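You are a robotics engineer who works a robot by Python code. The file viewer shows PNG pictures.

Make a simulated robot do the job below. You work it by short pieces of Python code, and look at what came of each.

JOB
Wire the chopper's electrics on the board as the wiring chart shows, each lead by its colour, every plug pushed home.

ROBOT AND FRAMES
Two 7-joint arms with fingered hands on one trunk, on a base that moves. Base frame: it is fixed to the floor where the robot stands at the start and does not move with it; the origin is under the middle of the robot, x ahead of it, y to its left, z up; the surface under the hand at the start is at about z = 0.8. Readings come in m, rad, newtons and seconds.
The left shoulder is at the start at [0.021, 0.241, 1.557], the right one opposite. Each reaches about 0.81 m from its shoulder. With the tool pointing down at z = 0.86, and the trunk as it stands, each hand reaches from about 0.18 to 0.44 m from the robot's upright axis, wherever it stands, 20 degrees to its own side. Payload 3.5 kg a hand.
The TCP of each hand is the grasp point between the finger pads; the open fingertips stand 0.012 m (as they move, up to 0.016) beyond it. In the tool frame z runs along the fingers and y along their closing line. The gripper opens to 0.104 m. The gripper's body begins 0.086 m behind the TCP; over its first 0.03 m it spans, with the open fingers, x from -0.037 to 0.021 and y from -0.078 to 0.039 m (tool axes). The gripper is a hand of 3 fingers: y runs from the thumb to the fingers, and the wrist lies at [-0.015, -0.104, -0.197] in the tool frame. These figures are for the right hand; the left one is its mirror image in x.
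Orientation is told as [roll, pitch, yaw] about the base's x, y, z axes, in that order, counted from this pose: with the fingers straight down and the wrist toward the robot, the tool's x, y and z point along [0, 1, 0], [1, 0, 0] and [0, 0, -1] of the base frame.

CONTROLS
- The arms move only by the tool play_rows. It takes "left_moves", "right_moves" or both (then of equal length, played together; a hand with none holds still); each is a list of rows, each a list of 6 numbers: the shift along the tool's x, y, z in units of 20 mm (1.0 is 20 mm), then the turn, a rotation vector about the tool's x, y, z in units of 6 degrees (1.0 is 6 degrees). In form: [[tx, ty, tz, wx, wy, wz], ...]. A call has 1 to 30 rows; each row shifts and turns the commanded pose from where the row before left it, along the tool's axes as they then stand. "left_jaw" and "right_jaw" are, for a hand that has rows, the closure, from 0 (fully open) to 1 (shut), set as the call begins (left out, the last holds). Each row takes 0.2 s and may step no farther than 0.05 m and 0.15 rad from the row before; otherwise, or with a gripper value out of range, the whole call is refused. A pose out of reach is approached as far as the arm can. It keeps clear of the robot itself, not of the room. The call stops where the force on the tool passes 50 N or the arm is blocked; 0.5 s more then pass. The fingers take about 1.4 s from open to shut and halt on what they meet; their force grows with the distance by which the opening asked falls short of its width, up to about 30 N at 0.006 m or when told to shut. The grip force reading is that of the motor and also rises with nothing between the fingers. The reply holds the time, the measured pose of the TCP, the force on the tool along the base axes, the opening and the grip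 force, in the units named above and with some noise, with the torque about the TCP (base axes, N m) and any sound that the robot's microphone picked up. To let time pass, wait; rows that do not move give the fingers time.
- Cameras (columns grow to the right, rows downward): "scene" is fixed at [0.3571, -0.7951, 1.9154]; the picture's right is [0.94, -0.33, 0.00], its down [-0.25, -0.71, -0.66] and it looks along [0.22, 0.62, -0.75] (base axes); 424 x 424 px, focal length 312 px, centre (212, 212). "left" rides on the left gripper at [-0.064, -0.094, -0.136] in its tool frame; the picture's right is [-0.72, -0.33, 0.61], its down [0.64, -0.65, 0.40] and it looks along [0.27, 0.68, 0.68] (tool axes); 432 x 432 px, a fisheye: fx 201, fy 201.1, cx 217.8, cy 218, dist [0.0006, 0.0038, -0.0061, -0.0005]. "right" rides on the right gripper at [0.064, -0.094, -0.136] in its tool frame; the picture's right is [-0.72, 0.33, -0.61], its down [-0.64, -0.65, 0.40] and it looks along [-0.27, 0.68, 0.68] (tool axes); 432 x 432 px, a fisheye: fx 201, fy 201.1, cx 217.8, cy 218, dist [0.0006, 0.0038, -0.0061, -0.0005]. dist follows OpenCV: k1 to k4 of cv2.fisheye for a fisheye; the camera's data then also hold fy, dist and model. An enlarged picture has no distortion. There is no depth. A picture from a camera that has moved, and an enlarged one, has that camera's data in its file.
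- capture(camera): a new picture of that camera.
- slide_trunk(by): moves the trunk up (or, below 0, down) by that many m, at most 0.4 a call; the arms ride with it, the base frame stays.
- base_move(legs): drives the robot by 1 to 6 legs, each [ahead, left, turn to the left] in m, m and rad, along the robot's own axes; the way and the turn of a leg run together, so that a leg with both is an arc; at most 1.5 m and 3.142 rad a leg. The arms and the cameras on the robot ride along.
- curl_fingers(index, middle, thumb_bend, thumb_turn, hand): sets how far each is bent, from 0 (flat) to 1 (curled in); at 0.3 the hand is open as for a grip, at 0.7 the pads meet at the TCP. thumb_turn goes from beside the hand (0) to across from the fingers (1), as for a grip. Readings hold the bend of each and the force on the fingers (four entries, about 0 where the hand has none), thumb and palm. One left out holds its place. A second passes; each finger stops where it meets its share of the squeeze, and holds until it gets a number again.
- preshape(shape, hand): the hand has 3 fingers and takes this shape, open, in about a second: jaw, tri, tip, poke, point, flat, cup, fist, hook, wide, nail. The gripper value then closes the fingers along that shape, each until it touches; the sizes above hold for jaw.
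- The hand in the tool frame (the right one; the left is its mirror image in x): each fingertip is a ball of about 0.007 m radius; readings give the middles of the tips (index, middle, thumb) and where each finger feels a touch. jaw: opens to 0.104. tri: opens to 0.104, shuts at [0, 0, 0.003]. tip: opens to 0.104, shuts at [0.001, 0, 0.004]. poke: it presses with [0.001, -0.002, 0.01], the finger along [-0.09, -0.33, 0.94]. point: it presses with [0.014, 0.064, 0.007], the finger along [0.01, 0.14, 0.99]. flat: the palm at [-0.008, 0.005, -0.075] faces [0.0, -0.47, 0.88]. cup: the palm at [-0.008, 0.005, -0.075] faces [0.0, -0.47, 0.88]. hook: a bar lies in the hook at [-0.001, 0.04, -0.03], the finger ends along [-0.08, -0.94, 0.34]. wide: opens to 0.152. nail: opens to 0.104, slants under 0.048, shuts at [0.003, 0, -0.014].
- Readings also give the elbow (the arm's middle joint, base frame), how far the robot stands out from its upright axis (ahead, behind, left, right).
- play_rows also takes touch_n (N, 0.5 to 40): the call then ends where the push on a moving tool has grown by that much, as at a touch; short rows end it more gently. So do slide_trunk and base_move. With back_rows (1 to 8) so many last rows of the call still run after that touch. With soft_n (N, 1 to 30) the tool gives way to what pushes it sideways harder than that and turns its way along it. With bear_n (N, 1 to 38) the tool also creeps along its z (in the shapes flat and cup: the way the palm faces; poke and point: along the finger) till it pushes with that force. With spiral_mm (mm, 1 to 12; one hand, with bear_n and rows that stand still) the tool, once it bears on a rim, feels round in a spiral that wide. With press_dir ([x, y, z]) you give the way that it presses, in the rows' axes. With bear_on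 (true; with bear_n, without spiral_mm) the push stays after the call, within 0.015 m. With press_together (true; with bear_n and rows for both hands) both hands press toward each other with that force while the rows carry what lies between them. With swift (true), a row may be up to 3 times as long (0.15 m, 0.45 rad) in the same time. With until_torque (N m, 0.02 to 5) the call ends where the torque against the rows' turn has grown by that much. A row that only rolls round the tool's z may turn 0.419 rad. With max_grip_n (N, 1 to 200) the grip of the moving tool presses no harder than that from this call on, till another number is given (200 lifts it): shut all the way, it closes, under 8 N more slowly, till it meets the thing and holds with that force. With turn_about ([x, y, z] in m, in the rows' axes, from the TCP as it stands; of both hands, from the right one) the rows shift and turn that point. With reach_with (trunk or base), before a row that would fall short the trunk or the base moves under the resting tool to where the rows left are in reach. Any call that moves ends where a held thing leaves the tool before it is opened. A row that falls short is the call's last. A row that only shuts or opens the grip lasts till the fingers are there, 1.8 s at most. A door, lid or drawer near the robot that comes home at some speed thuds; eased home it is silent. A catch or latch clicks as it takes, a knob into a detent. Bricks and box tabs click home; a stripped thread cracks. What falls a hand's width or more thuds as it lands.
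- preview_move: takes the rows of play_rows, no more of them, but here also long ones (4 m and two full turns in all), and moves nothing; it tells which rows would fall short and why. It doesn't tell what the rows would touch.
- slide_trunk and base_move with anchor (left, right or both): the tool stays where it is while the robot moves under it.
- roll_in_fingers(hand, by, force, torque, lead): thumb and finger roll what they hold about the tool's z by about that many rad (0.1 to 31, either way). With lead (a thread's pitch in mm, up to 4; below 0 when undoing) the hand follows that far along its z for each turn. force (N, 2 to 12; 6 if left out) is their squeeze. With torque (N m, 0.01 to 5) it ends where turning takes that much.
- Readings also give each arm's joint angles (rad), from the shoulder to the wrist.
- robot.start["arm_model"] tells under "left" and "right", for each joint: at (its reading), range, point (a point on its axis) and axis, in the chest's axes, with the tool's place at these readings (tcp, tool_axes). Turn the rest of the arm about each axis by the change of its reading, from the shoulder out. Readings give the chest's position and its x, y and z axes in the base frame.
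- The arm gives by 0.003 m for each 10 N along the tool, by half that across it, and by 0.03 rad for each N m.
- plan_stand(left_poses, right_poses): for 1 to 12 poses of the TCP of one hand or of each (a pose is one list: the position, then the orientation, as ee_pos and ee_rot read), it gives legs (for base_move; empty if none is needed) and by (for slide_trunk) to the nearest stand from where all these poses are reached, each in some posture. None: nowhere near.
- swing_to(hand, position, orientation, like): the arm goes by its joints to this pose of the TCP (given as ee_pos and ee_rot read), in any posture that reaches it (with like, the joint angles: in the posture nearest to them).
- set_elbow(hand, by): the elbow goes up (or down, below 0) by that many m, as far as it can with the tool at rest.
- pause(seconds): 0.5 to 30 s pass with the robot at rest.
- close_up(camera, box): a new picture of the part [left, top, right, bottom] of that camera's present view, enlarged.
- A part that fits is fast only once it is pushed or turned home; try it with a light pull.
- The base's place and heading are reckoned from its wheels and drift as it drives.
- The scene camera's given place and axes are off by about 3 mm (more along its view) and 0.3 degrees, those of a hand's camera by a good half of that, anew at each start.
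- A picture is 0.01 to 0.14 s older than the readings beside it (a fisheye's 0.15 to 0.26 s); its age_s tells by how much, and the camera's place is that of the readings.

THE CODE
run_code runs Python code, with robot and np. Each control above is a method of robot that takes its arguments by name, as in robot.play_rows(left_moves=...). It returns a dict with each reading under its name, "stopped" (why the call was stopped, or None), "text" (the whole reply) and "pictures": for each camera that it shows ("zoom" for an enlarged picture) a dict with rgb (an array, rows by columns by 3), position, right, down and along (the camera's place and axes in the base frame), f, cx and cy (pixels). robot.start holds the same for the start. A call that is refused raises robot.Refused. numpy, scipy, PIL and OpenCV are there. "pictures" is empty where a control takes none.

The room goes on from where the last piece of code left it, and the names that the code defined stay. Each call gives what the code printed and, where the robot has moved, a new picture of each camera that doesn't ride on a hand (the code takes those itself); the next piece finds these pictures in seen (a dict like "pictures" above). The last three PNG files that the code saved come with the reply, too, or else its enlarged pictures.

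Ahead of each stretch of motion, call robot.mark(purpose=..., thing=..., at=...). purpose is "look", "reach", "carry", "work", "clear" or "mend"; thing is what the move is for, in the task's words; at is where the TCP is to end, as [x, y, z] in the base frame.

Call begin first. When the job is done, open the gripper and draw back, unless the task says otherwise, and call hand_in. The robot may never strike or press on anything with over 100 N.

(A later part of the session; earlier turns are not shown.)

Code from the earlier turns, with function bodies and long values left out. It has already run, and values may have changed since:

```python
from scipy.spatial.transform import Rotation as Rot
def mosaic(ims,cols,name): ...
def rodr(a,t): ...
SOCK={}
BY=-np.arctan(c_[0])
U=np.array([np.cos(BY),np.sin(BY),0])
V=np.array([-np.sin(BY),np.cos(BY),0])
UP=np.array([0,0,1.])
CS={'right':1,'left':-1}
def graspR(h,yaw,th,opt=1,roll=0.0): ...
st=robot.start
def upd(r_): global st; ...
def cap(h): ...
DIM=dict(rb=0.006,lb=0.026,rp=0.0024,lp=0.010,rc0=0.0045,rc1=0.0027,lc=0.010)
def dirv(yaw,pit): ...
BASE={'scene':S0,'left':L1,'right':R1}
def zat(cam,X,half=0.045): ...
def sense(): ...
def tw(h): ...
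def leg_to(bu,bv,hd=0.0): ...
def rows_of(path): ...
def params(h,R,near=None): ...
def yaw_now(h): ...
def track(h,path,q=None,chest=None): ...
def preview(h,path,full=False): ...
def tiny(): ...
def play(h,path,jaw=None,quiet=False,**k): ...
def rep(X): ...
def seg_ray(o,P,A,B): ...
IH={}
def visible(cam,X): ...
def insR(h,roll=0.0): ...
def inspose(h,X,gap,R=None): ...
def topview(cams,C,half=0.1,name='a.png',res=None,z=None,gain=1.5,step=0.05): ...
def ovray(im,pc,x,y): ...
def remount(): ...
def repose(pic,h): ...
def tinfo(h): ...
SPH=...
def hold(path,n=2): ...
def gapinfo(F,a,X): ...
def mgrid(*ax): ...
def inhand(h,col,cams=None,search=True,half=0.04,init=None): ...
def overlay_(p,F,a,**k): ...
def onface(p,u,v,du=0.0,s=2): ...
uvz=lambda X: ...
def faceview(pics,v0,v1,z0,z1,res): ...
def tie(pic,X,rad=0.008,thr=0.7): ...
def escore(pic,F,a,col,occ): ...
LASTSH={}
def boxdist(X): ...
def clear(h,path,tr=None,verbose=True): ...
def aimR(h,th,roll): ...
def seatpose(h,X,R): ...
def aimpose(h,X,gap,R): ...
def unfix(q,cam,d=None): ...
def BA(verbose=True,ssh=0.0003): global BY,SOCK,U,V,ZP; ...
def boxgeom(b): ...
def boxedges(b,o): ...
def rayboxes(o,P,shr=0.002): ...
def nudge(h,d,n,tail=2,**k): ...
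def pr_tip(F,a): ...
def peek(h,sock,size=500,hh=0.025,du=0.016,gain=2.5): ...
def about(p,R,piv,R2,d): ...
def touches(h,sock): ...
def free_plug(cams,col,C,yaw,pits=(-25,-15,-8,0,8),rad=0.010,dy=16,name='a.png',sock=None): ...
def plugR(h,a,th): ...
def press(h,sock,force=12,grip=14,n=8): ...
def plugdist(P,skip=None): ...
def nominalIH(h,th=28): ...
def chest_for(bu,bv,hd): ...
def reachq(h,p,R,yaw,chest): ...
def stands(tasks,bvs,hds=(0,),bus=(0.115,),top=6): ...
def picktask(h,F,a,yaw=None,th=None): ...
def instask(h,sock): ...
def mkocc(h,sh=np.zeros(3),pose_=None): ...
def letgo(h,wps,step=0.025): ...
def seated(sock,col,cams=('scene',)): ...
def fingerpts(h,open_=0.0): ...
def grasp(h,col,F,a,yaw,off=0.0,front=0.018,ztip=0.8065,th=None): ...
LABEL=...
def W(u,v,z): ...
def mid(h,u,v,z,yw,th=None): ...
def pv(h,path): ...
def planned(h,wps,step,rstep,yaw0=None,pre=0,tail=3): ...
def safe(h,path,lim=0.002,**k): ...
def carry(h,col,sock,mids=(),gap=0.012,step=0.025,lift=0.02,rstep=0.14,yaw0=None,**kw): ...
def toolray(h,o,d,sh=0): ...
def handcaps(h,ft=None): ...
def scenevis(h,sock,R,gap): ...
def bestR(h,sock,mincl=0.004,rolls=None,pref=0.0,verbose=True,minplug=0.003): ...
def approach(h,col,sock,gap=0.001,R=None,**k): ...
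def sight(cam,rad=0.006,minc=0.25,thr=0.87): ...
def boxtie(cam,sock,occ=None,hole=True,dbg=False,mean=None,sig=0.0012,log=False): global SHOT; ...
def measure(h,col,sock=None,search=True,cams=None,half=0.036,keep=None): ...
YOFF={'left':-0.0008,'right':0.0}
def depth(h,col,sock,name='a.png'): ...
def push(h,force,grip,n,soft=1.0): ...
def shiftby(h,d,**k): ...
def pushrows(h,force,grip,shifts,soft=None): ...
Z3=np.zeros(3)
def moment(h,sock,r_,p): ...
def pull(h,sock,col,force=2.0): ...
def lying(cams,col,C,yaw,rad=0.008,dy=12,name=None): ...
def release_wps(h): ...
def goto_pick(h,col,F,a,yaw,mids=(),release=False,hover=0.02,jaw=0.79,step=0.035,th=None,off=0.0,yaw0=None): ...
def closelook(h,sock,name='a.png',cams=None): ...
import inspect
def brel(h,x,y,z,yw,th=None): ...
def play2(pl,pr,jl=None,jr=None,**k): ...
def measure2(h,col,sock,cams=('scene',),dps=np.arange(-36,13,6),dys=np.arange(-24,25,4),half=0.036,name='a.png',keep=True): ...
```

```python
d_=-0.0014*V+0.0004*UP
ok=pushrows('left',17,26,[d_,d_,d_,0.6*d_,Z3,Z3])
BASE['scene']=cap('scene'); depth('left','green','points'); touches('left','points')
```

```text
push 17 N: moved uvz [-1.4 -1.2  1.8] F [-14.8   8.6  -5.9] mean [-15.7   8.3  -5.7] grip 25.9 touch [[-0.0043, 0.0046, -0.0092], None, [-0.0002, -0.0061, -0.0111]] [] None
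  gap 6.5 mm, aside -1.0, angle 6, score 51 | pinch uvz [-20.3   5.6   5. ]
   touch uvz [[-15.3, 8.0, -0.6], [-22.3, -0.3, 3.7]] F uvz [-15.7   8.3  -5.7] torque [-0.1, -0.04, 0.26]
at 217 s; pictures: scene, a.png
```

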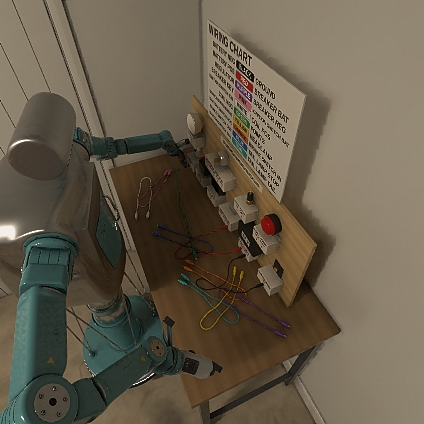

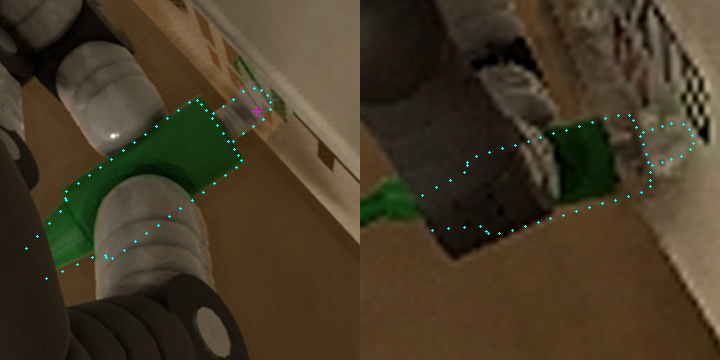

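```python
F_,a_=measure2('left','green','points',dps=(-12,-6,0,6,12),dys=(-12,-8,-4,0,4,8,12),keep=False)
p_,R_=tw('left'); p_=p_+LASTSH['left']; ft_=np.array(st['left_fingertips']); pin_=p_+R_@((ft_[0]+ft_[2])/2+[0,0,0.004])
n_=np.cross(U,R_[:,1]); n_/=np.linalg.norm(n_); print('n',uvz(n_),'y',uvz(R_[:,1]))
SP_=SPH*[CS['left'],1,1,1]
for rot_ in (0,5,8,10):
    for dl_ in (0,4,8,12):
        R2=rodr(n_,np.radians(rot_))@rodr(R_[:,1],-np.radians(dl_))@R_; p2=pin_+R2@R_.T@(p_-pin_)+0.006*U
        print(rot_,dl_,'cam',np.round(uvz(p2+R2@SP_[-1,:3])-uvz(SOCK['points']),3),[round(boxdist(p2+R2@s[:3])-s[3],4) for s in SP_[[0,1,2,5,6,-1]]],'a',np.round(np.degrees(uvz(rodr(n_,np.radians(rot_))@a_)[1:]),1))
```

```text
cand 79 [51. 31.] tip-hole uvz [ 5.2  0.4 -0.7] axis yaw,pitch [-7.6  0.3]
   cand 79 [51. 31.] tip-hole uvz [ 5.2  0.4 -0.7] axis yaw,pitch [-7.6  0.3]
   cand 79 [51. 31.] tip-hole uvz [ 5.2  0.4 -0.7] axis yaw,pitch [-7.7  0.6]
  plug ['left', 'scene'] shift [0.9 0.5 0.1] 0 tilt 18.7 side 7.2 front 14.6 off y 1.4 out 5.6
n [0.     0.3908 0.9205] y [ 0.2475  0.8918 -0.3786]
0 0 cam [-0.012 -0.037  0.182] [np.float64(-0.0022), np.float64(0.0037), np.float64(0.0054), np.float64(0.0145), np.float64(0.0273), np.float64(-0.0028)] a [-7.6  0.3]
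0 4 cam [-0.022 -0.034  0.183] [np.float64(-0.0017), np.float64(0.0049), np.float64(0.0087), np.float64(0.0158), np.float64(0.0303), np.float64(0.0075)] a [-7.6  0.3]
0 8 cam [-0.033 -0.031  0.182] [np.float64(-0.0013), np.float64(0.0062), np.float64(0.0122), np.float64(0.017), np.float64(0.0335), np.float64(0.0178)] a [-7.6  0.3]
0 12 cam [-0.043 -0.029  0.181] [np.float64(-0.0009), np.float64(0.0076), np.float64(0.0159), np.float64(0.0182), np.float64(0.0369), np.float64(0.0281)] a [-7.6  0.3]
5 0 cam [-0.003 -0.037  0.182] [np.float64(0.001), np.float64(0.0056), np.float64(0.0072), np.float64(0.0117), np.float64(0.0279), np.float64(-0.0123)] a [-3.  -1.6]
5 4 cam [-0.013 -0.035  0.183] [np.float64(0.0014), np.float64(0.007), np.float64(0.0106), np.float64(0.013), np.float64(0.031), np.float64(-0.0018)] a [-3.  -1.6]
5 8 cam [-0.024 -0.033  0.183] [np.float64(0.0019), np.float64(0.0086), np.float64(0.0142), np.float64(0.0142), np.float64(0.0343), np.float64(0.0087)] a [-3.  -1.6]
5 12 cam [-0.034 -0.031  0.182] [np.float64(0.0023), np.float64(0.0102), np.float64(0.0179), np.float64(0.0155), np.float64(0.0376), np.float64(0.0193)] a [-3.  -1.6]
8 0 cam [ 0.003 -0.036  0.182] [np.float64(0.0029), np.float64(0.0069), np.float64(0.0083), np.float64(0.01), np.float64(0.0281), np.float64(-0.0179)] a [-0.2 -2.8]
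8 4 cam [-0.008 -0.035  0.183] [np.float64(0.0033), np.float64(0.0085), np.float64(0.0117), np.float64(0.0113), np.float64(0.0313), np.float64(-0.0074)] a [-0.2 -2.8]
8 8 cam [-0.018 -0.033  0.183] [np.float64(0.0038), np.float64(0.0101), np.float64(0.0154), np.float64(0.0125), np.float64(0.0346), np.float64(0.0032)] a [-0.2 -2.8]
8 12 cam [-0.029 -0.032  0.183] [np.float64(0.0042), np.float64(0.0118), np.float64(0.0191), np.float64(0.0138), np.float64(0.0379), np.float64(0.0139)] a [-0.2 -2.8]
10 0 cam [ 0.007 -0.036  0.182] [np.float64(0.0041), np.float64(0.0079), np.float64(0.009), np.float64(0.0088), np.float64(0.0282), np.float64(-0.0216)] a [ 1.6 -3.6]
10 4 cam [-0.004 -0.034  0.183] [np.float64(0.0046), np.float64(0.0095), np.float64(0.0125), np.float64(0.0101), np.float64(0.0314), np.float64(-0.0111)] a [ 1.6 -3.6]
10 8 cam [-0.014 -0.033  0.183] [np.float64(0.005), np.float64(0.0112), np.float64(0.0162), np.float64(0.0114), np.float64(0.0347), np.float64(-0.0004)] a [ 1.6 -3.6]
10 12 cam [-0.025 -0.033  0.183] [np.float64(0.0055), np.float64(0.0129), np.float64(0.0199), np.float64(0.0126), np.float64(0.0381), np.float64(0.0102)] a [ 1.6 -3.6]
at 217 s; pictures: a.png
```

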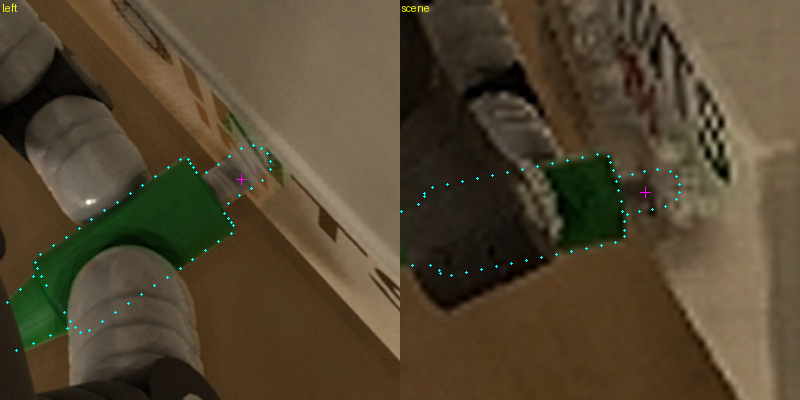

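```python
def turnrows(h,Rw,point,n,force,grip,shift=None,tail=2):
    """turn the tool by the world rotation Rw about a world point while bearing along U"""
    p,R=tw(h); rv=Rot.from_matrix(Rw).as_rotvec(); shift=np.zeros(3) if shift is None else shift
    path=[(point+shift*i/n+Rot.from_rotvec(rv*i/n).as_matrix()@(p-point),Rot.from_rotvec(rv*i/n).as_matrix()@R) for i in range(n+1)]
    Rm=Rot.from_rotvec(rv/2).as_matrix()@R
    upd(robot.play_rows(**{h+'_moves':rows_of(hold(path,tail)),h+'_jaw':1.0},bear_n=force,press_dir=[float(x) for x in Rm.T@U],max_grip_n=grip)); sense()
    M=np.array([U,V,UP]); heard=[l_ for l_ in st['text'].split('\n') if 'heard' in l_]
    print('  turned',np.round(np.degrees(M@Rot.from_matrix(tw(h)[1]@R.T).as_rotvec()),1),'F',np.round(M@st[h+'_ft_force'],1),'grip',st[h+'_finger_force'],heard,st['stopped'])
    return any('snap' in x for x in heard)
Rw=rodr(n_,np.radians(7))@rodr(R_[:,1],-np.radians(9))
ok=turnrows('left',Rw,pin_-LASTSH['left'],4,6,10)
BASE['scene']=cap('scene'); F_,a_=measure2('left','green','points',dps=(-12,-6,0,6,12),dys=(-12,-8,-4,0,4,8,12),keep=False); touches('left','points')
```

```text
turned [-2.1 -5.9  9. ] F [-3.9  2.6 -3.9] grip 10.0 [] None
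   cand 72 [48. 28.] tip-hole uvz [ 7.3  0.8 -1.3] axis yaw,pitch [ 2. -4.]
   cand 72 [48. 28.] tip-hole uvz [ 7.3  0.8 -1.3] axis yaw,pitch [ 2.  -4.1]
   cand 72 [48. 28.] tip-hole uvz [ 7.3  0.8 -1.3] axis yaw,pitch [ 2. -4.]
  plug ['left', 'scene'] shift [ 0.7 -0.  -0. ] 2 tilt 28.1 side 11.7 front 13.7 off y 1.5 out 5.8
   touch uvz [[-10.3, 6.8, 0.3], [-18.9, -5.3, 6.3]] F uvz [-2.8  2.8 -3.7] torque [-0.04, -0.01, 0.1]
at 219 s; pictures: scene, a.png
```

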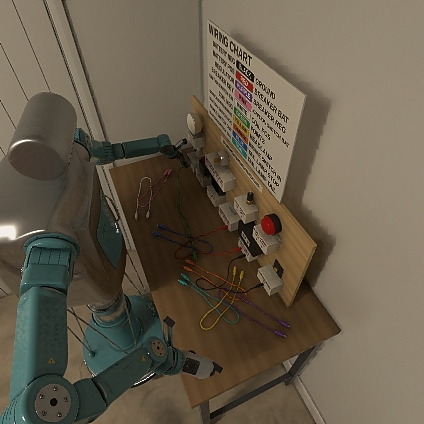

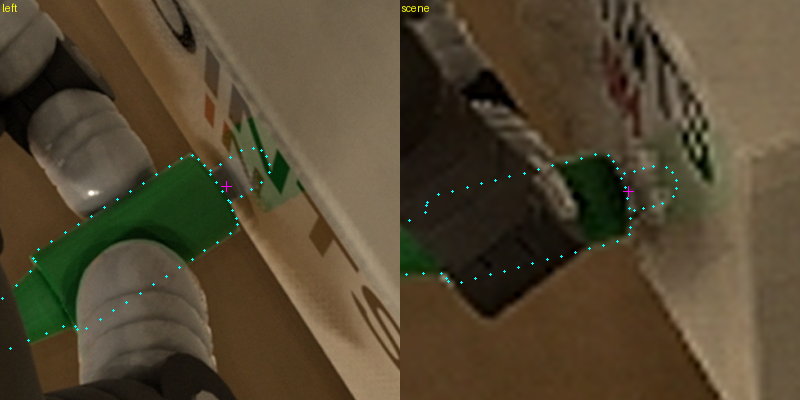

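```python
ok=pushrows('left',20,26,[0.0007*V-0.0008*UP,Z3,Z3,0.0005*UP,Z3,Z3])
BASE['scene']=cap('scene'); depth('left','green','points'); touches('left','points'); print(st['left_finger forces'])
```

```text
push 20 N: moved uvz [ 5.3  2.6 -3.2] F [-17.7   5.1  -3.8] mean [-16.9   5.3  -4.5] grip 25.9 touch [[-0.0029, 0.0065, -0.009], None, [0.0024, -0.0047, -0.012]] ['heard: snap'] None
  gap 0.5 mm, aside -1.0, angle 6, score 52 | pinch uvz [-12.5   4.4   2.9]
   touch uvz [[-7.9, 8.1, -2.6], [-15.5, -1.1, 1.9]] F uvz [-16.9   5.3  -4.5] torque [-0.06, -0.1, 0.2]
[26.3, 0.1, 0.0, 0.1, 22.5, 0.1]
at 220 s; pictures: scene, a.png
```

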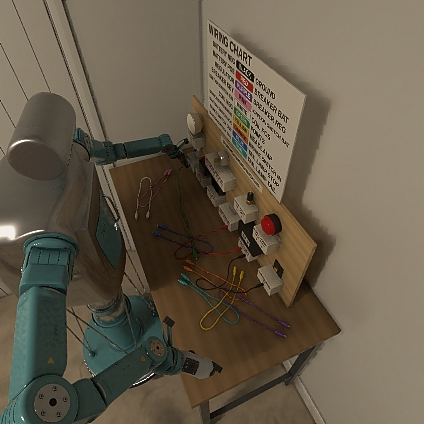

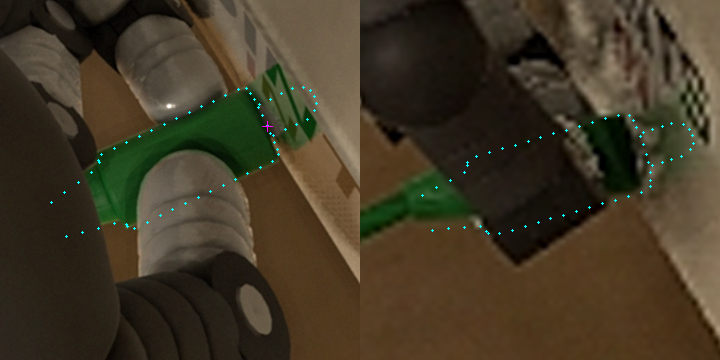

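```python
pull('left','points','green')
BASE['scene']=cap('scene')
topview(('scene',),(0.48,0.33),0.18,name='b.png',gain=2.0)
Fw,aw=free_plug(('scene',),'white',(0.39,0.208),np.radians(-110),pits=(0,),name='a.png')
Fw2,aw2=free_plug(('scene',),'white',(0.337,0.218),np.radians(-103),pits=(0,),name=None)
```

```text
pull: F 5.3 moved mm -4.5 [] None
plug white ['scene'] 0.76 [0.85] F [0.3851 0.1965 0.8061] yaw -111.5 pitch -0.0 rear z 0.8061
plug white ['scene'] 0.76 [0.89] F [0.3351 0.2076 0.8061] yaw -104.0 pitch -0.1 rear z 0.8061
at 222 s; pictures: scene, b.png, a.png
```

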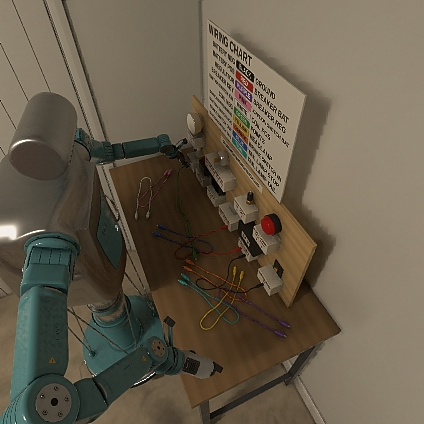

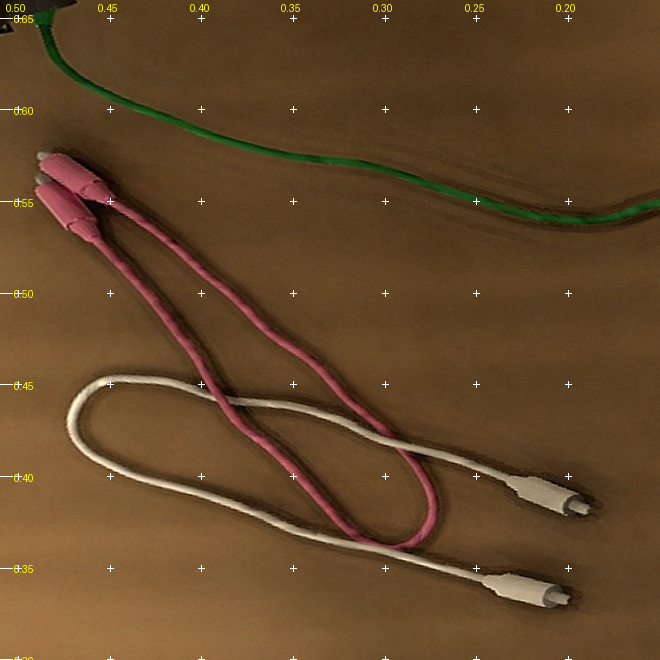

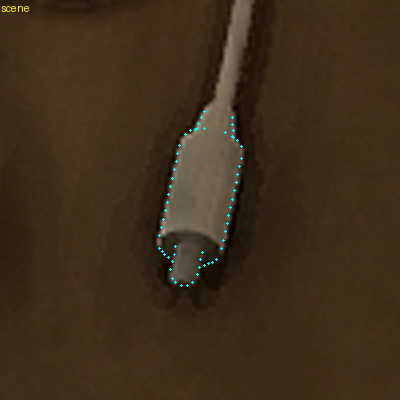

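```python
yw_=np.arctan2(aw[1],aw[0]); nominalIH('left')
robot.mark(purpose='clear',thing='green lead',at=rep(tw('left')[0]-0.026*U+0.022*UP))
goto_pick('left','white',Fw,aw,yw_,mids=[mid('left',0.56,0.31,0.905,-35),mid('left',0.46,0.21,0.885,-85)],release=True,off=0.003)
BASE['scene']=cap('scene')
Fw,aw,yw_=lying(('left',),'white',(Fw-0.013*aw)[:2],yw_,name='a.png')
mosaic(seated('points','green'),1,'b.png')
```

```text
clear {'table': 0.017, 'board': 0.006, 'cam': 0.014, 'wall': 0.132, 'knob': 0.07, 'ik': 0.0, 'margin': 0.369} end q [-0.57  0.31  0.48  1.83  1.34 -1.14 -0.67]
t 228.0 stopped None | pos [0.3949 0.2047 0.8129] rot [-0.521 -0.001 -0.374] F [0.1, 0.0, 0.3] w 0.0224 grip 0.0 [0.1, 0.0, 0.1, 0.0, 0.1, 0.0]
   left joints allow a turn about the tool's z of: [2.793, 0.0]
   err mm [1.1 0.4 0.3] deg [ 0.19 -0.09  0.09] q [-0.752, 0.883, 0.065, 1.826, 1.81, -0.501, -0.674]
  lying white ('left',) (0.66, [0.75]) F [0.3852 0.1977 0.8061] yaw -111.4
  gap mm points [('scene', -0.5, 47)]
at 228 s; pictures: scene, a.png, b.png
```

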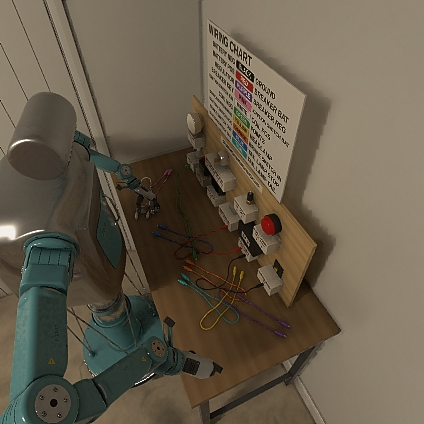

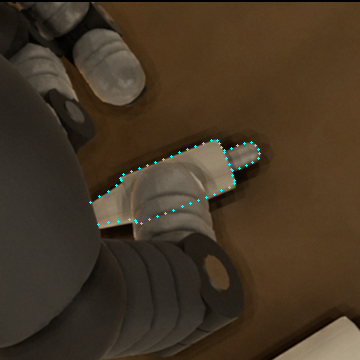

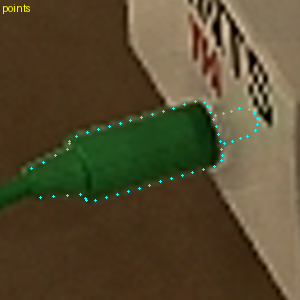

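```python
grasp('left','white',Fw,aw,yw_,off=0.002,front=0.019)
robot.mark(purpose='carry',thing='white lead to '+LABEL['cpos'],at=rep(SOCK['cpos']-0.03*U))
p_,R_=tw('left'); play('left',[(p_,R_),(p_+0.004*UP,R_),(p_+0.010*UP,R_),(p_+0.016*UP,R_)],jaw=1.0,max_grip_n=12); tinfo('left')
measure('left','white',cams=())
```

```text
down: err [-1.5 -1.1  3.1] F [0.3, 0.6, 4.7] [2.1, 0.1, 0.1, 0.0, 2.9, 0.0] tips z [0.8089, 0.8115]
   tips [-0.003, 0.0101, -0.0151] [-0.0024, -0.0125, -0.0159] touch [[-0.002, 0.0069, -0.013], None, [-0.0028, -0.0079, -0.0139]] forces [3.6, 0.0, 0.0, 0.0, 3.7, 0.0] mean [-0.03, 0.11, 2.58]
  closed: w 0.0103 tips z [0.8082, 0.8086]
  plug ['left'] [71] shift [0. 0. 0.] 0 tip(tool) [-25.9  -3.1  -0.5] own-only [-25.9  -3.1  -0.5] tilt 30.8 side 0.4 front 17.0 off y -1.3 out 1.4 F z 0.8071
t 231.8 stopped None | pos [0.3923 0.2059 0.8094] rot [-0.521 -0.001 -0.374] F [-0.4, -0.4, 0.7] w 0.0076 grip 5.3 [4.6, 0.0, 0.0, 0.0, 4.4, 0.0]
   left joints allow a turn about the tool's z of: [2.793, 0.0]
   err mm [-0.4  1.   0. ] deg [-0.03 -0.12 -0.05] q [-0.75, 0.866, 0.068, 1.812, 1.81, -0.513, -0.693]
   tips [-0.0042, 0.0103, -0.0143] [-0.0027, -0.0128, -0.0151] touch [[-0.0033, 0.0048, -0.0135], None, [-0.0022, -0.0086, -0.0125]] forces [4.6, 0.0, 0.0, 0.0, 4.4, 0.0] mean None
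  plug ['left'] [74] shift [0. 0. 0.] 0 tip(tool) [-27.5  -8.   -5.7] own-only [-27.5  -8.   -5.7] tilt 12.2 side -13.6 front 16.2 off y 0.1 out 3.7 F z 0.8254
at 232 s; pictures: scene, a.png
```

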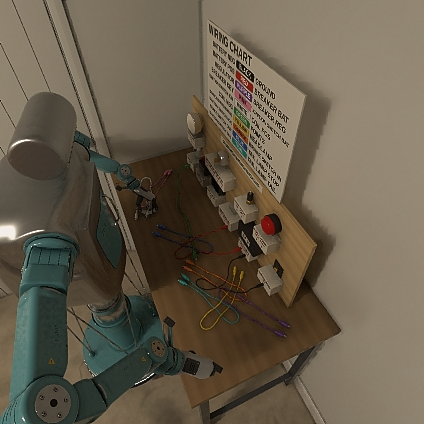

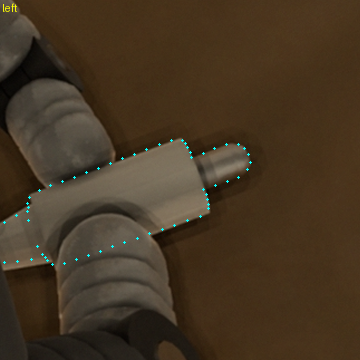

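```python
def setIH(h,tilt,side=0.0,front=0.018,out=0.003):
    ft=np.array(st[h+'_fingertips']); m_=(ft[0]+ft[2])/2+[0,YOFF[h],out]
    t,s=np.radians([tilt,side]); at=np.array([CS[h]*np.cos(t)*np.cos(s),np.sin(s),np.sin(t)*np.cos(s)]); IH[h]=(m_+front*at,at)
def carry2(h,col,sock,mids=(),gap=0.012,step=0.028,lift=0.0,rstep=0.14,yaw0=None,cams=('scene',),**kw):
    LASTSH[h]=np.zeros(3)
    Ri=bestR(h,sock,**kw); pi,_=aimpose(h,SOCK[sock],gap,Ri); p,R=tw(h); y0=yaw_now(h) if yaw0 is None else yaw0
    wps=([(p+lift*UP,R,y0)] if lift else [])+list(mids)+[(pi-0.022*U+0.003*UP,Ri,BY),(pi,Ri,BY)]
    path=planned(h,wps,step,rstep,y0)
    robot.mark(purpose='carry',thing='%s lead to %s'%(col,LABEL[sock]),at=rep(pi))
    safe(h,path); tinfo(h); BASE['scene']=cap('scene')
    if not st['stopped']: return measure2(h,col,sock,cams=cams,dps=np.arange(-30,13,6),dys=np.arange(-12,13,4),keep=False)
setIH('left',26,0,0.017)
carry2('left','white','cpos',mids=[mid('left',0.45,0.195,0.865,-85),mid('left',0.55,0.215,0.872,-30,np.radians(28))],rolls=[0])
topview(('scene',),(0.5,0.33),0.18,name='b.png',gain=2.0)
```

```text
cpos: hand tilt 26 roll 0 clearance 0.0041 to plugs 0.0825 plug pitch 0.0 scene sees 1.00
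clear {'table': 0.014, 'board': 0.035, 'cam': 0.026, 'wall': 0.136, 'knob': 0.07, 'ik': 0.0, 'margin': 0.326} end q [ 0.18  0.05  0.18  1.6  -0.66 -1.36  1.81]
t 236.1 stopped None | pos [0.6429 0.2789 0.8455] rot [-0.457  0.007  1.643] F [1.5, 0.1, -1.1] w 0.0069 grip 5.1 [4.8, 0.0, 0.0, 0.0, 4.5, 0.1]
   left joints allow a turn about the tool's z of: [6.283, -3.316]
   err mm [-0.7 -0.1 -0. ] deg [-0.36 -0.24 -0.2 ] q [0.161, 0.168, 0.056, 1.597, -0.557, -1.426, 1.915]
   tips [-0.0031, 0.0091, -0.0136] [-0.0027, -0.0128, -0.0151] touch [[-0.0027, 0.0051, -0.0129], None, [-0.0021, -0.0089, -0.0136]] forces [4.8, 0.0, 0.0, 0.0, 4.5, 0.1] mean [0.09, 0.35, -0.14]
   cand 103 [70. 34.] tip-hole uvz [-13.8  -1.2  -2. ] axis yaw,pitch [-0.7 -1.3]
   cand 103 [70. 34.] tip-hole uvz [-13.8  -1.2  -2. ] axis yaw,pitch [-0.7 -1.3]
   cand 103 [70. 34.] tip-hole uvz [-13.8  -1.2  -1.9] axis yaw,pitch [-0.7 -1.3]
  plug ['left', 'scene'] shift [-0.4 -0.4 -0.4] 2 tilt 27.6 side -0.5 front 17.2 off y 0.2 out 3.2
at 236 s; pictures: scene, a.png, b.png
```

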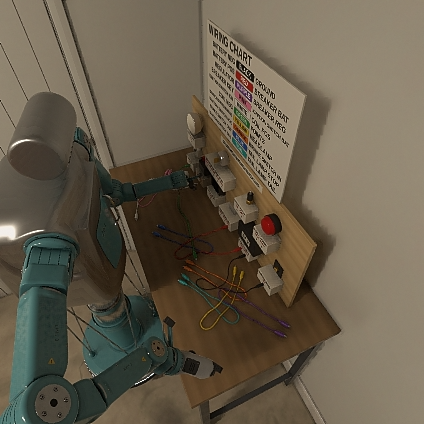

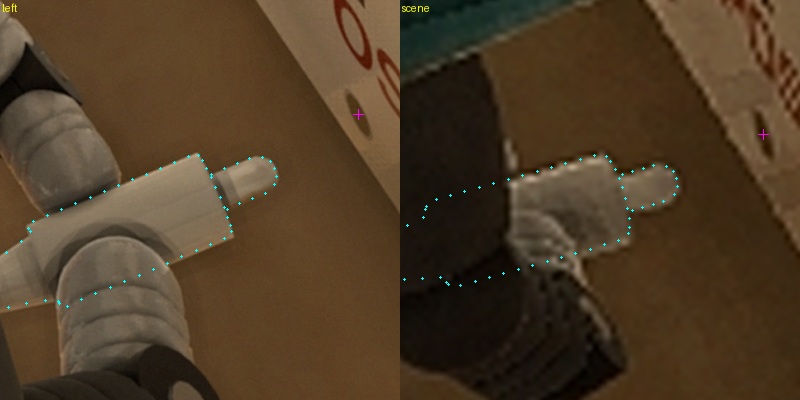

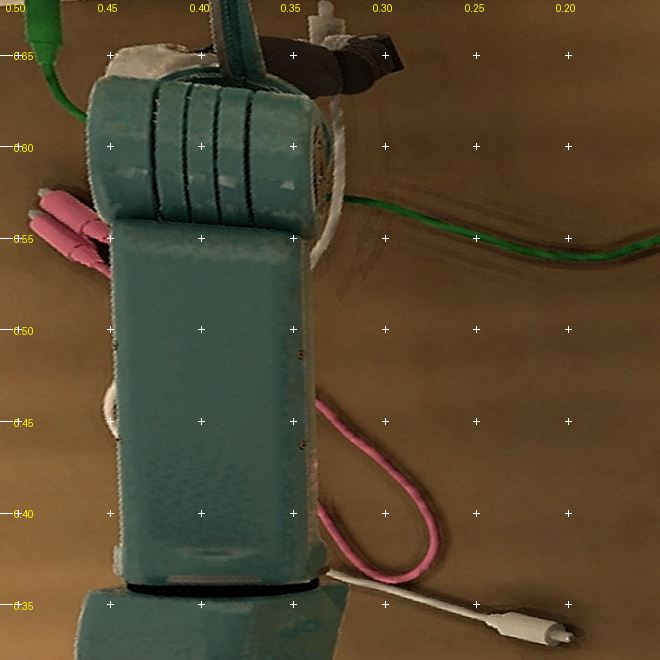

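```python
def tipoff(h,sock):
    p,R=tw(h); Ft,at=IH[h]; return p+LASTSH[h]+R@(Ft+DIM['lp']*at)-SOCK[sock]
def closein(h,col,sock,gap=0.002,cams=('scene',),dz=0.0):
    d=-gap*U+dz*UP-tipoff(h,sock); p,R=tw(h); n=max(1,int(np.ceil(np.linalg.norm(d)/0.005)))
    play(h,hold([(p+d*i/n,R) for i in range(n+1)],2),quiet=True); BASE['scene']=cap('scene')
    return measure2(h,col,sock,cams=cams,dps=(-8,-4,0,4),dys=(-6,-3,0,3,6))
closein('left','white','cpos');
```

```text
cand 100 [70. 31.] tip-hole uvz [-1.8 -1.5  1.9] axis yaw,pitch [-6.3  6.4]
   cand 100 [70. 31.] tip-hole uvz [-1.8 -1.5  2. ] axis yaw,pitch [-6.4  6.5]
   cand 99 [70. 31.] tip-hole uvz [-1.8 -0.5  0.7] axis yaw,pitch [-1.3 -0.2]
  plug ['left', 'scene'] shift [-0.8 -0.7 -0.6] 2 tilt 19.8 side -6.3 front 17.2 off y 0.3 out 4.3
at 237 s; pictures: scene, a.png
```

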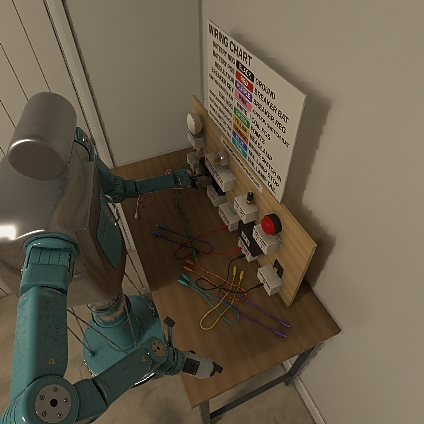

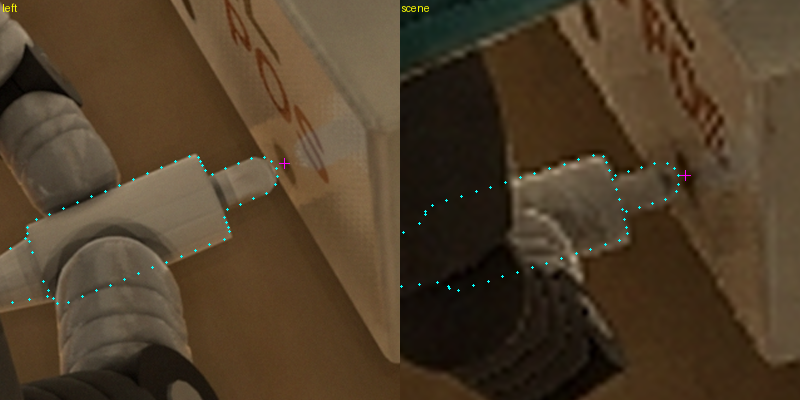

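```python
src_=inspect.getsource(measure2).replace("name='a.png',keep=True)","name='a.png',keep=True,ss=0.1,side0=0.0)").replace("(a@R[:,1])/0.2]","(a@R[:,1]-side0)/ss]")
import linecache
def redefine(src,tag=[0]):
    tag[0]+=1; fn='<redef%d>'%tag[0]; linecache.cache[fn]=(len(src),None,src.splitlines(True),fn); exec(compile(src,fn,'exec'),globals())
redefine(src_)
robot.mark(purpose='work',thing='press white plug into '+LABEL['cpos'],at=rep(tw('left')[0]+0.012*U))
pushrows('left',5,10,[-0.0008*UP+0.0006*V,Z3,Z3,Z3])
BASE['scene']=cap('scene'); F_,a_=measure2('left','white','cpos',dps=(-8,-4,0,4,8),dys=(-6,-3,0,3,6),ss=0.06); touches('left','cpos')
```

```text
push 5 N: moved uvz [ 4.2  0.1 -2.6] F [-2.7 -0.4 -0.2] mean [-1.7 -0.2  0.2] grip 9.5 touch [[-0.0017, 0.0037, -0.0119], None, [-0.0031, -0.0081, -0.0126]] [] None
   cand 93 [68. 25.] tip-hole uvz [ 2.  -1.8  1.1] axis yaw,pitch [-3.5  5.5]
   cand 93 [68. 25.] tip-hole uvz [ 2.  -1.7  1.1] axis yaw,pitch [-3.5  5.5]
   cand 93 [68. 25.] tip-hole uvz [ 2.1 -1.7  1.1] axis yaw,pitch [-3.4  5.3]
  plug ['left', 'scene'] shift [-0.6 -0.6 -0.5] 0 tilt 20.7 side -3.5 front 16.2 off y -0.5 out 2.5
   touch uvz [[-24.8, 6.8, -2.1], [-23.9, -5.0, -0.8]] F uvz [-1.7 -0.2  0.2] torque [0.0, -0.07, -0.03]
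at 238 s; pictures: scene, a.png
```

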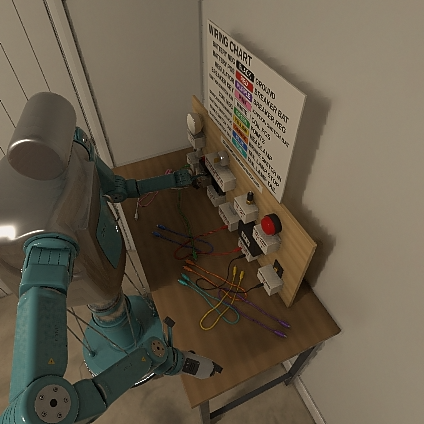

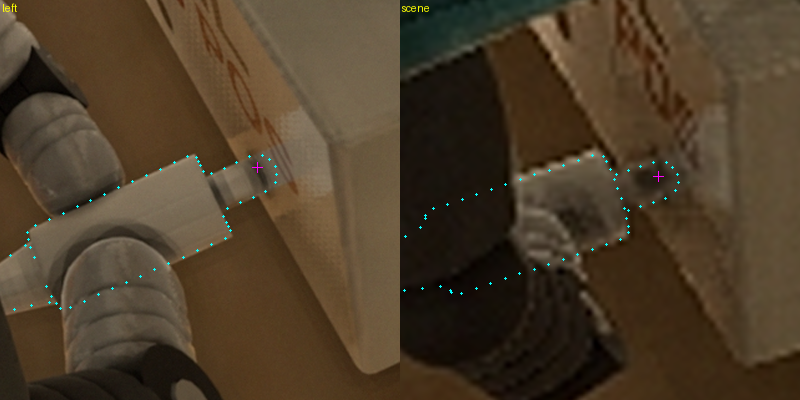

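```python
ok=pushrows('left',20,26,[0.0008*UP,0.001*UP-0.0005*V,0.001*UP-0.0005*V,0.0008*UP-0.0003*V,0.0005*UP,Z3,Z3])
BASE['scene']=cap('scene'); depth('left','white','cpos'); touches('left','cpos')
if ok: pull('left','cpos','white')
```

```text
push 20 N: moved uvz [ 9.5 -0.6  4.1] F [-16.4  -1.   -1.4] mean [-13.7  -1.   -1.2] grip 25.6 touch [[-0.002, 0.0038, -0.0095], None, [-0.0021, -0.0068, -0.0111]] ['heard: snap'] None
  gap -0.5 mm, aside 0.0, angle 3, score 45 | pinch uvz [-16.9   0.7   4. ]
   touch uvz [[-14.2, 6.3, 0.0], [-14.8, -4.3, 1.5]] F uvz [-13.7  -1.   -1.2] torque [0.0, -0.2, 0.0]
  pull: F 3.9 moved mm -3.7 [] None
at 241 s; pictures: scene, a.png
```

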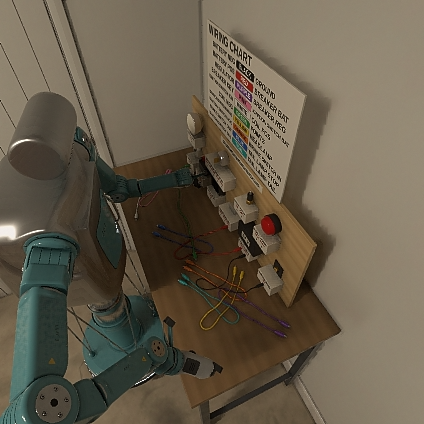

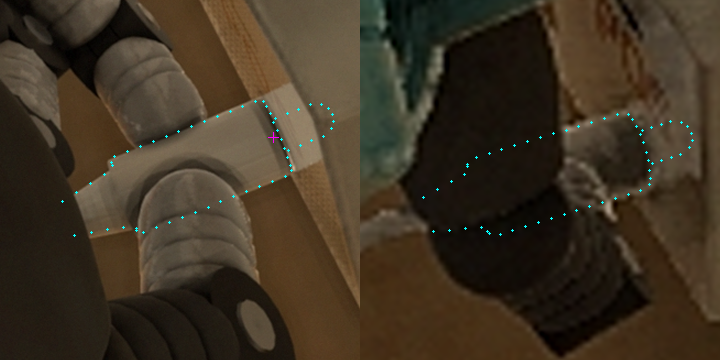

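```python
BASE['scene']=cap('scene')
topview(('scene',),(0.535,-0.08),0.075,name='b.png',gain=1.8,step=0.025)
Fg,ag=free_plug(('scene','right'),'green',(0.535,-0.088),np.radians(-91),pits=(-15,-8,0,8),name='a.png')
```

```text
plug green ['scene'] 0.66 [0.95] F [ 0.522  -0.1235  0.8514] yaw -95.7 pitch 2.5 rear z 0.8502
at 241 s; pictures: b.png, a.png
```

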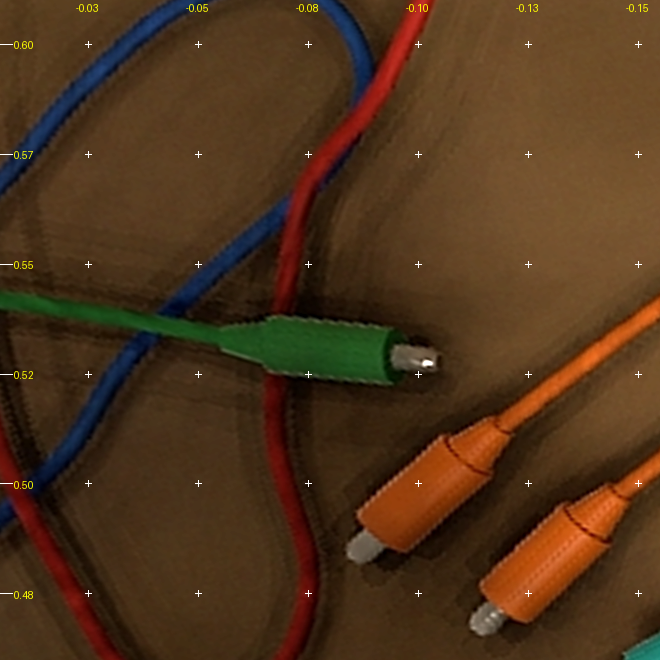

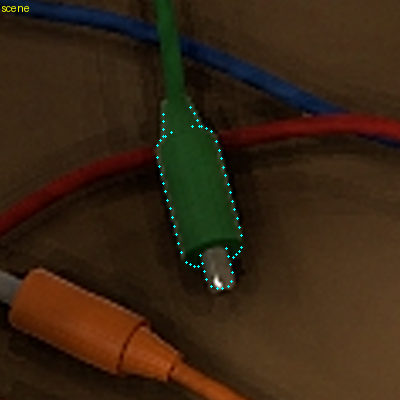

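```python
yg=np.radians(-96); ag=dirv(yg,np.radians(-9)); Fg=np.array([0.529,-0.0955,0.8065]); nominalIH('left')
robot.mark(purpose='clear',thing='white lead',at=rep(tw('left')[0]-0.026*U+0.022*UP))
goto_pick('left','green',Fg,ag,yg,mids=[mid('left',0.58,0.12,0.905,-35),mid('left',0.53,-0.06,0.89,-80,np.radians(24))],release=True,hover=0.022)
BASE['scene']=cap('scene')
Fg,ag=free_plug(('left','scene'),'green',(Fg-0.013*ag)[:2],yg,pits=(-15,-10,-5,0),rad=0.006,dy=8,name='a.png')
mosaic(seated('cpos','white'),1,'b.png')
```

```text
clear {'table': 0.023, 'board': 0.014, 'cam': 0.005, 'wall': 0.278, 'knob': 0.189, 'ik': 0.0, 'margin': 0.281} end q [ 0.15  0.36 -0.74  1.79  0.01 -0.93  1.05]
t 246.7 stopped None | pos [ 0.53   -0.0814  0.8195] rot [-0.365  0.006 -0.11 ] F [1.4, 0.6, 0.3] w 0.0206 grip 0.0 [0.0, 0.0, 0.1, 0.1, 0.0, 0.0]
   left joints allow a turn about the tool's z of: [0.873, -0.873]
   err mm [-3.7  2.   1.8] deg [ 0.12  0.27 -0.15] q [0.134, 0.361, -0.738, 1.812, 0.01, -0.944, 1.037]
plug green ['left', 'scene'] 0.61 [0.66, 0.87] F [ 0.5288 -0.0955  0.8051] yaw -94.7 pitch -9.4 rear z 0.8093
  gap mm cpos [('scene', 1.0, 56)]
at 247 s; pictures: scene, a.png, b.png
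```

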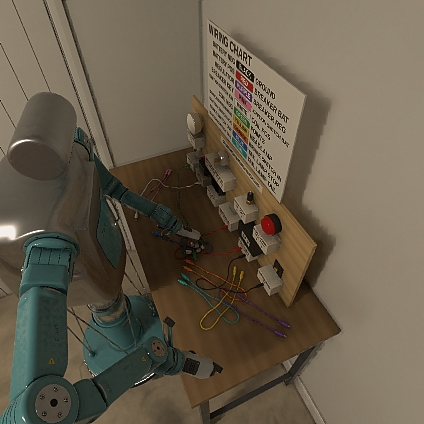

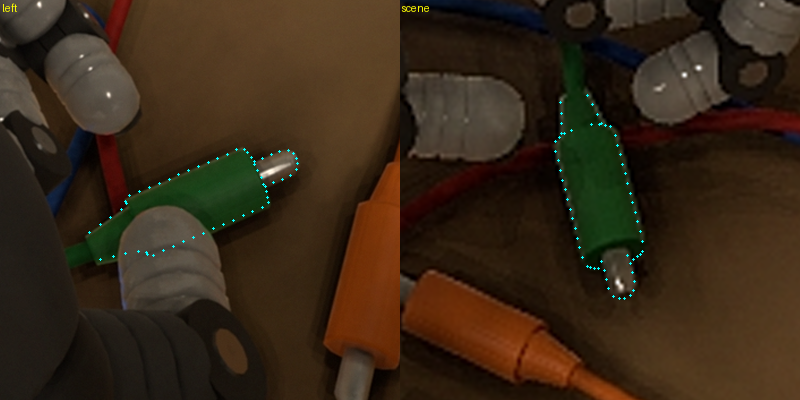

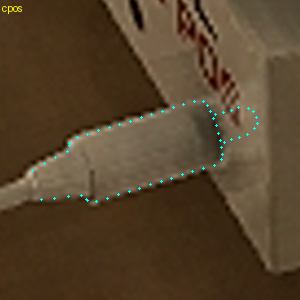

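```python
yg=np.arctan2(ag[1],ag[0])
grasp('left','green',Fg,ag,yg,off=0.0,front=0.0175,ztip=0.808,th=np.radians(21))
robot.mark(purpose='carry',thing='green lead to '+LABEL['cneg'],at=rep(SOCK['cneg']-0.03*U))
p_,R_=tw('left'); play('left',[(p_,R_),(p_+0.004*UP,R_),(p_+0.011*UP,R_),(p_+0.02*UP,R_)],jaw=1.0,max_grip_n=12); tinfo('left')
BASE['scene']=cap('scene'); Ft,at=IH['left']; p_,R_=tw('left'); X_=p_+R_@(Ft-0.013*at)
mosaic([overlay_(zat(c,X_,0.06),p_+R_@Ft,R_@at,h=0.05,size=400,gain=1.8) for c in ('left','scene')],2,'b.png')
```

```text
down: err [0.7 0.4 0.4] F [-0.7, 0.2, 3.2] [0.0, 0.0, 0.1, 0.0, 1.6, 0.0] tips z [0.8086, 0.8092]
   tips [-0.0027, 0.0103, -0.0131] [-0.0029, -0.0138, -0.0148] touch [[-0.0016, 0.0068, -0.0127], None, [-0.003, -0.0078, -0.015]] forces [4.8, 0.0, 0.0, 0.0, 4.3, 0.0] mean [0.16, -0.35, 2.73]
  closed: w 0.008 tips z [0.807, 0.8085]
  plug ['left'] [78] shift [0. 0. 0.] 0 tip(tool) [-27.4  -5.9  -5.7] own-only [-27.4  -5.9  -5.7] tilt 14.8 side -8.2 front 16.1 off y 0.3 out 1.7 F z 0.8079
t 251.0 stopped None | pos [ 0.5325 -0.0836  0.8143] rot [-0.367 -0.005 -0.084] F [-0.3, 1.3, -0.5] w 0.0061 grip 5.4 [6.5, 0.0, 0.0, 0.0, 6.5, 0.1]
   left joints allow a turn about the tool's z of: [5.934, -0.698]
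   err mm [ 0.2  1.1 -0.1] deg [0.08 0.05 0.05] q [0.122, 0.333, -0.724, 1.784, -0.031, -0.93, 1.051]
   tips [-0.0027, 0.0103, -0.0131] [-0.003, -0.0137, -0.0153] touch [[-0.0033, 0.0061, -0.0126], None, [-0.0034, -0.0087, -0.0152]] forces [6.5, 0.0, 0.0, 0.0, 6.5, 0.1] mean None
at 251 s; pictures: scene, a.png, b.png
```

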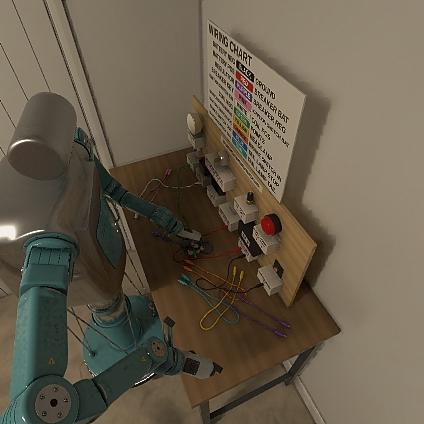

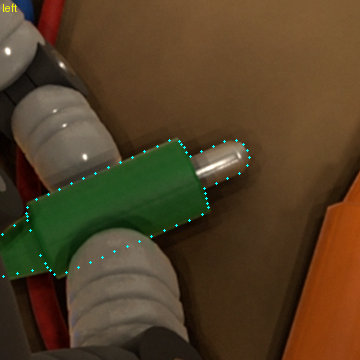

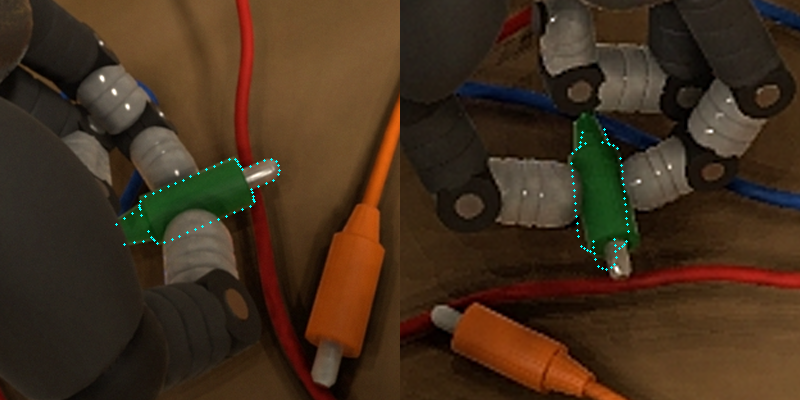

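```python
setIH('left',23,0,0.0165,0.002)
carry2('left','green','cneg',mids=[mid('left',0.53,-0.05,0.875,-75,np.radians(23)),mid('left',0.56,0.13,0.895,-30,np.radians(25)),(W(0.60,0.25,0.885),graspR('left',np.radians(0),np.radians(26),roll=np.radians(-18)),0.0)],rolls=np.arange(10,41,2));
```

```text
cneg: hand tilt 23 roll 22 clearance 0.0097 to plugs 0.0036 plug pitch -0.0 scene sees 0.93
clear {'table': 0.02, 'board': 0.034, 'cam': 0.05, 'wall': 0.251, 'knob': 0.181, 'ik': 0.0, 'margin': 0.286} end q [ 0.19  0.21  0.36  1.61 -0.1  -1.44  1.64]
t 255.6 stopped None | pos [0.6406 0.3062 0.8459] rot [-0.4    0.388  1.645] F [-0.7, -0.2, -0.1] w 0.0061 grip 5.3 [5.9, 0.0, 0.0, 0.1, 5.9, 0.1]
   left joints allow a turn about the tool's z of: [3.316, -2.094]
   err mm [ 0.3 -2.9 -0.3] deg [-0.09  0.1  -0.07] q [0.159, 0.302, 0.262, 1.606, -0.014, -1.447, 1.751]
   tips [-0.0039, 0.0091, -0.0125] [-0.003, -0.0137, -0.0153] touch [[-0.0036, 0.005, -0.0131], None, [-0.0027, -0.0084, -0.0162]] forces [5.9, 0.0, 0.0, 0.1, 5.9, 0.1] mean [0.09, 0.12, -0.4]
   cand 111 [80. 33.] tip-hole uvz [-12.9  -3.5  -0.2] axis yaw,pitch [-1.7  1.8]
   cand 111 [80. 33.] tip-hole uvz [-12.9  -3.5  -0.2] axis yaw,pitch [-1.7  1.7]
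   cand 111 [80. 33.] tip-hole uvz [-12.9  -3.5  -0.2] axis yaw,pitch [-1.7  1.7]
  plug ['left', 'scene'] shift [-1.1 -0.7 -0.4] 1 tilt 21.9 side -2.2 front 16.0 off y 1.1 out 2.0
at 256 s; pictures: scene, a.png
```

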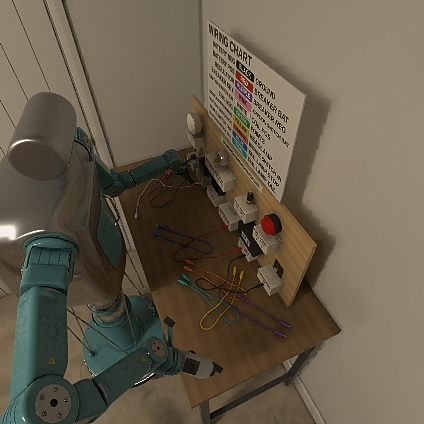

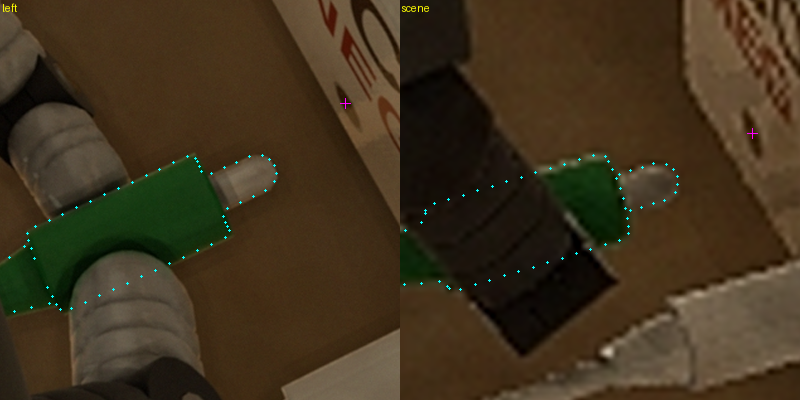

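```python
F_,a_=closein('left','green','cneg'); e_=tipoff('left','cneg'); print(uvz(e_)*1e3)
```

```text
cand 108 [78. 30.] tip-hole uvz [-0.9  1.8 -1.1] axis yaw,pitch [-2.5  0.9]
   cand 108 [78. 30.] tip-hole uvz [-0.9  1.8 -1.1] axis yaw,pitch [-2.5  0.9]
   cand 108 [78. 30.] tip-hole uvz [-0.9  1.8 -1.1] axis yaw,pitch [-2.6  1. ]
  plug ['left', 'scene'] shift [-1.1 -0.3 -0.3] 0 tilt 22.9 side -2.7 front 16.0 off y 0.4 out 1.6
[-0.9  1.8 -1.1]
at 257 s; pictures: scene, a.png
```

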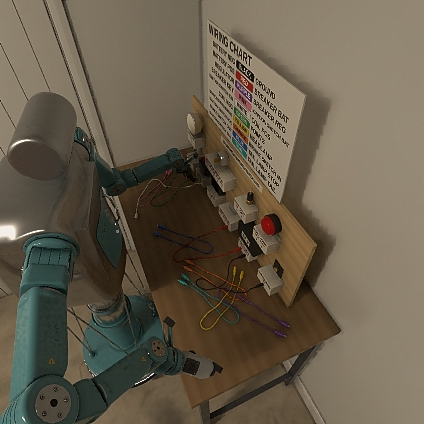

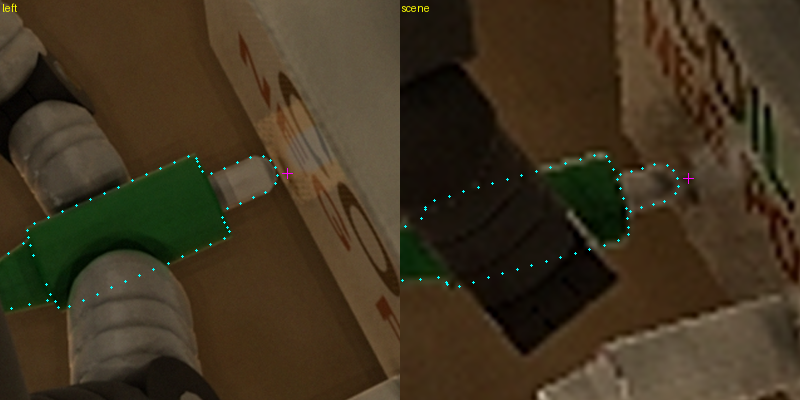

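```python
def mouth(h,col,sock,k=0.8,force=5,cams=('scene',)):
    e=tipoff(h,sock); e=e-(e@U)*U
    robot.mark(purpose='work',thing='press %s plug into %s'%(col,LABEL[sock]),at=rep(tw(h)[0]+0.012*U))
    pushrows(h,force,10,[-k*e,Z3,Z3,Z3]); BASE['scene']=cap('scene')
    r_=measure2(h,col,sock,cams=cams,dps=(-8,-4,0,4,8),dys=(-6,-3,0,3,6),ss=0.06,side0=IH[h][1][1]); touches(h,sock); return r_
F_,a_=mouth('left','green','cneg')
```

```text
push 5 N: moved uvz [ 3.2 -1.2 -0.1] F [-2.4  0.3  0.4] mean [-2.2 -0.1  0. ] grip 9.7 touch [[-0.0027, 0.005, -0.0129], None, [-0.003, -0.0079, -0.015]] [] None
   cand 105 [71. 34.] tip-hole uvz [ 2.   0.  -0.9] axis yaw,pitch [-4.  -0.2]
   cand 105 [71. 34.] tip-hole uvz [ 2.   0.  -0.9] axis yaw,pitch [-3.9 -0.2]
   cand 105 [71. 34.] tip-hole uvz [ 2.   0.  -0.9] axis yaw,pitch [-3.9 -0.3]
  plug ['left', 'scene'] shift [-0.5 -0.  -0.2] 0 tilt 24.6 side -3.6 front 15.1 off y 0.2 out 1.0
   touch uvz [[-23.7, 8.4, -4.1], [-24.3, -2.7, 2.7]] F uvz [-2.2 -0.1  0. ] torque [0.07, -0.05, 0.04]
at 258 s; pictures: scene, a.png
```

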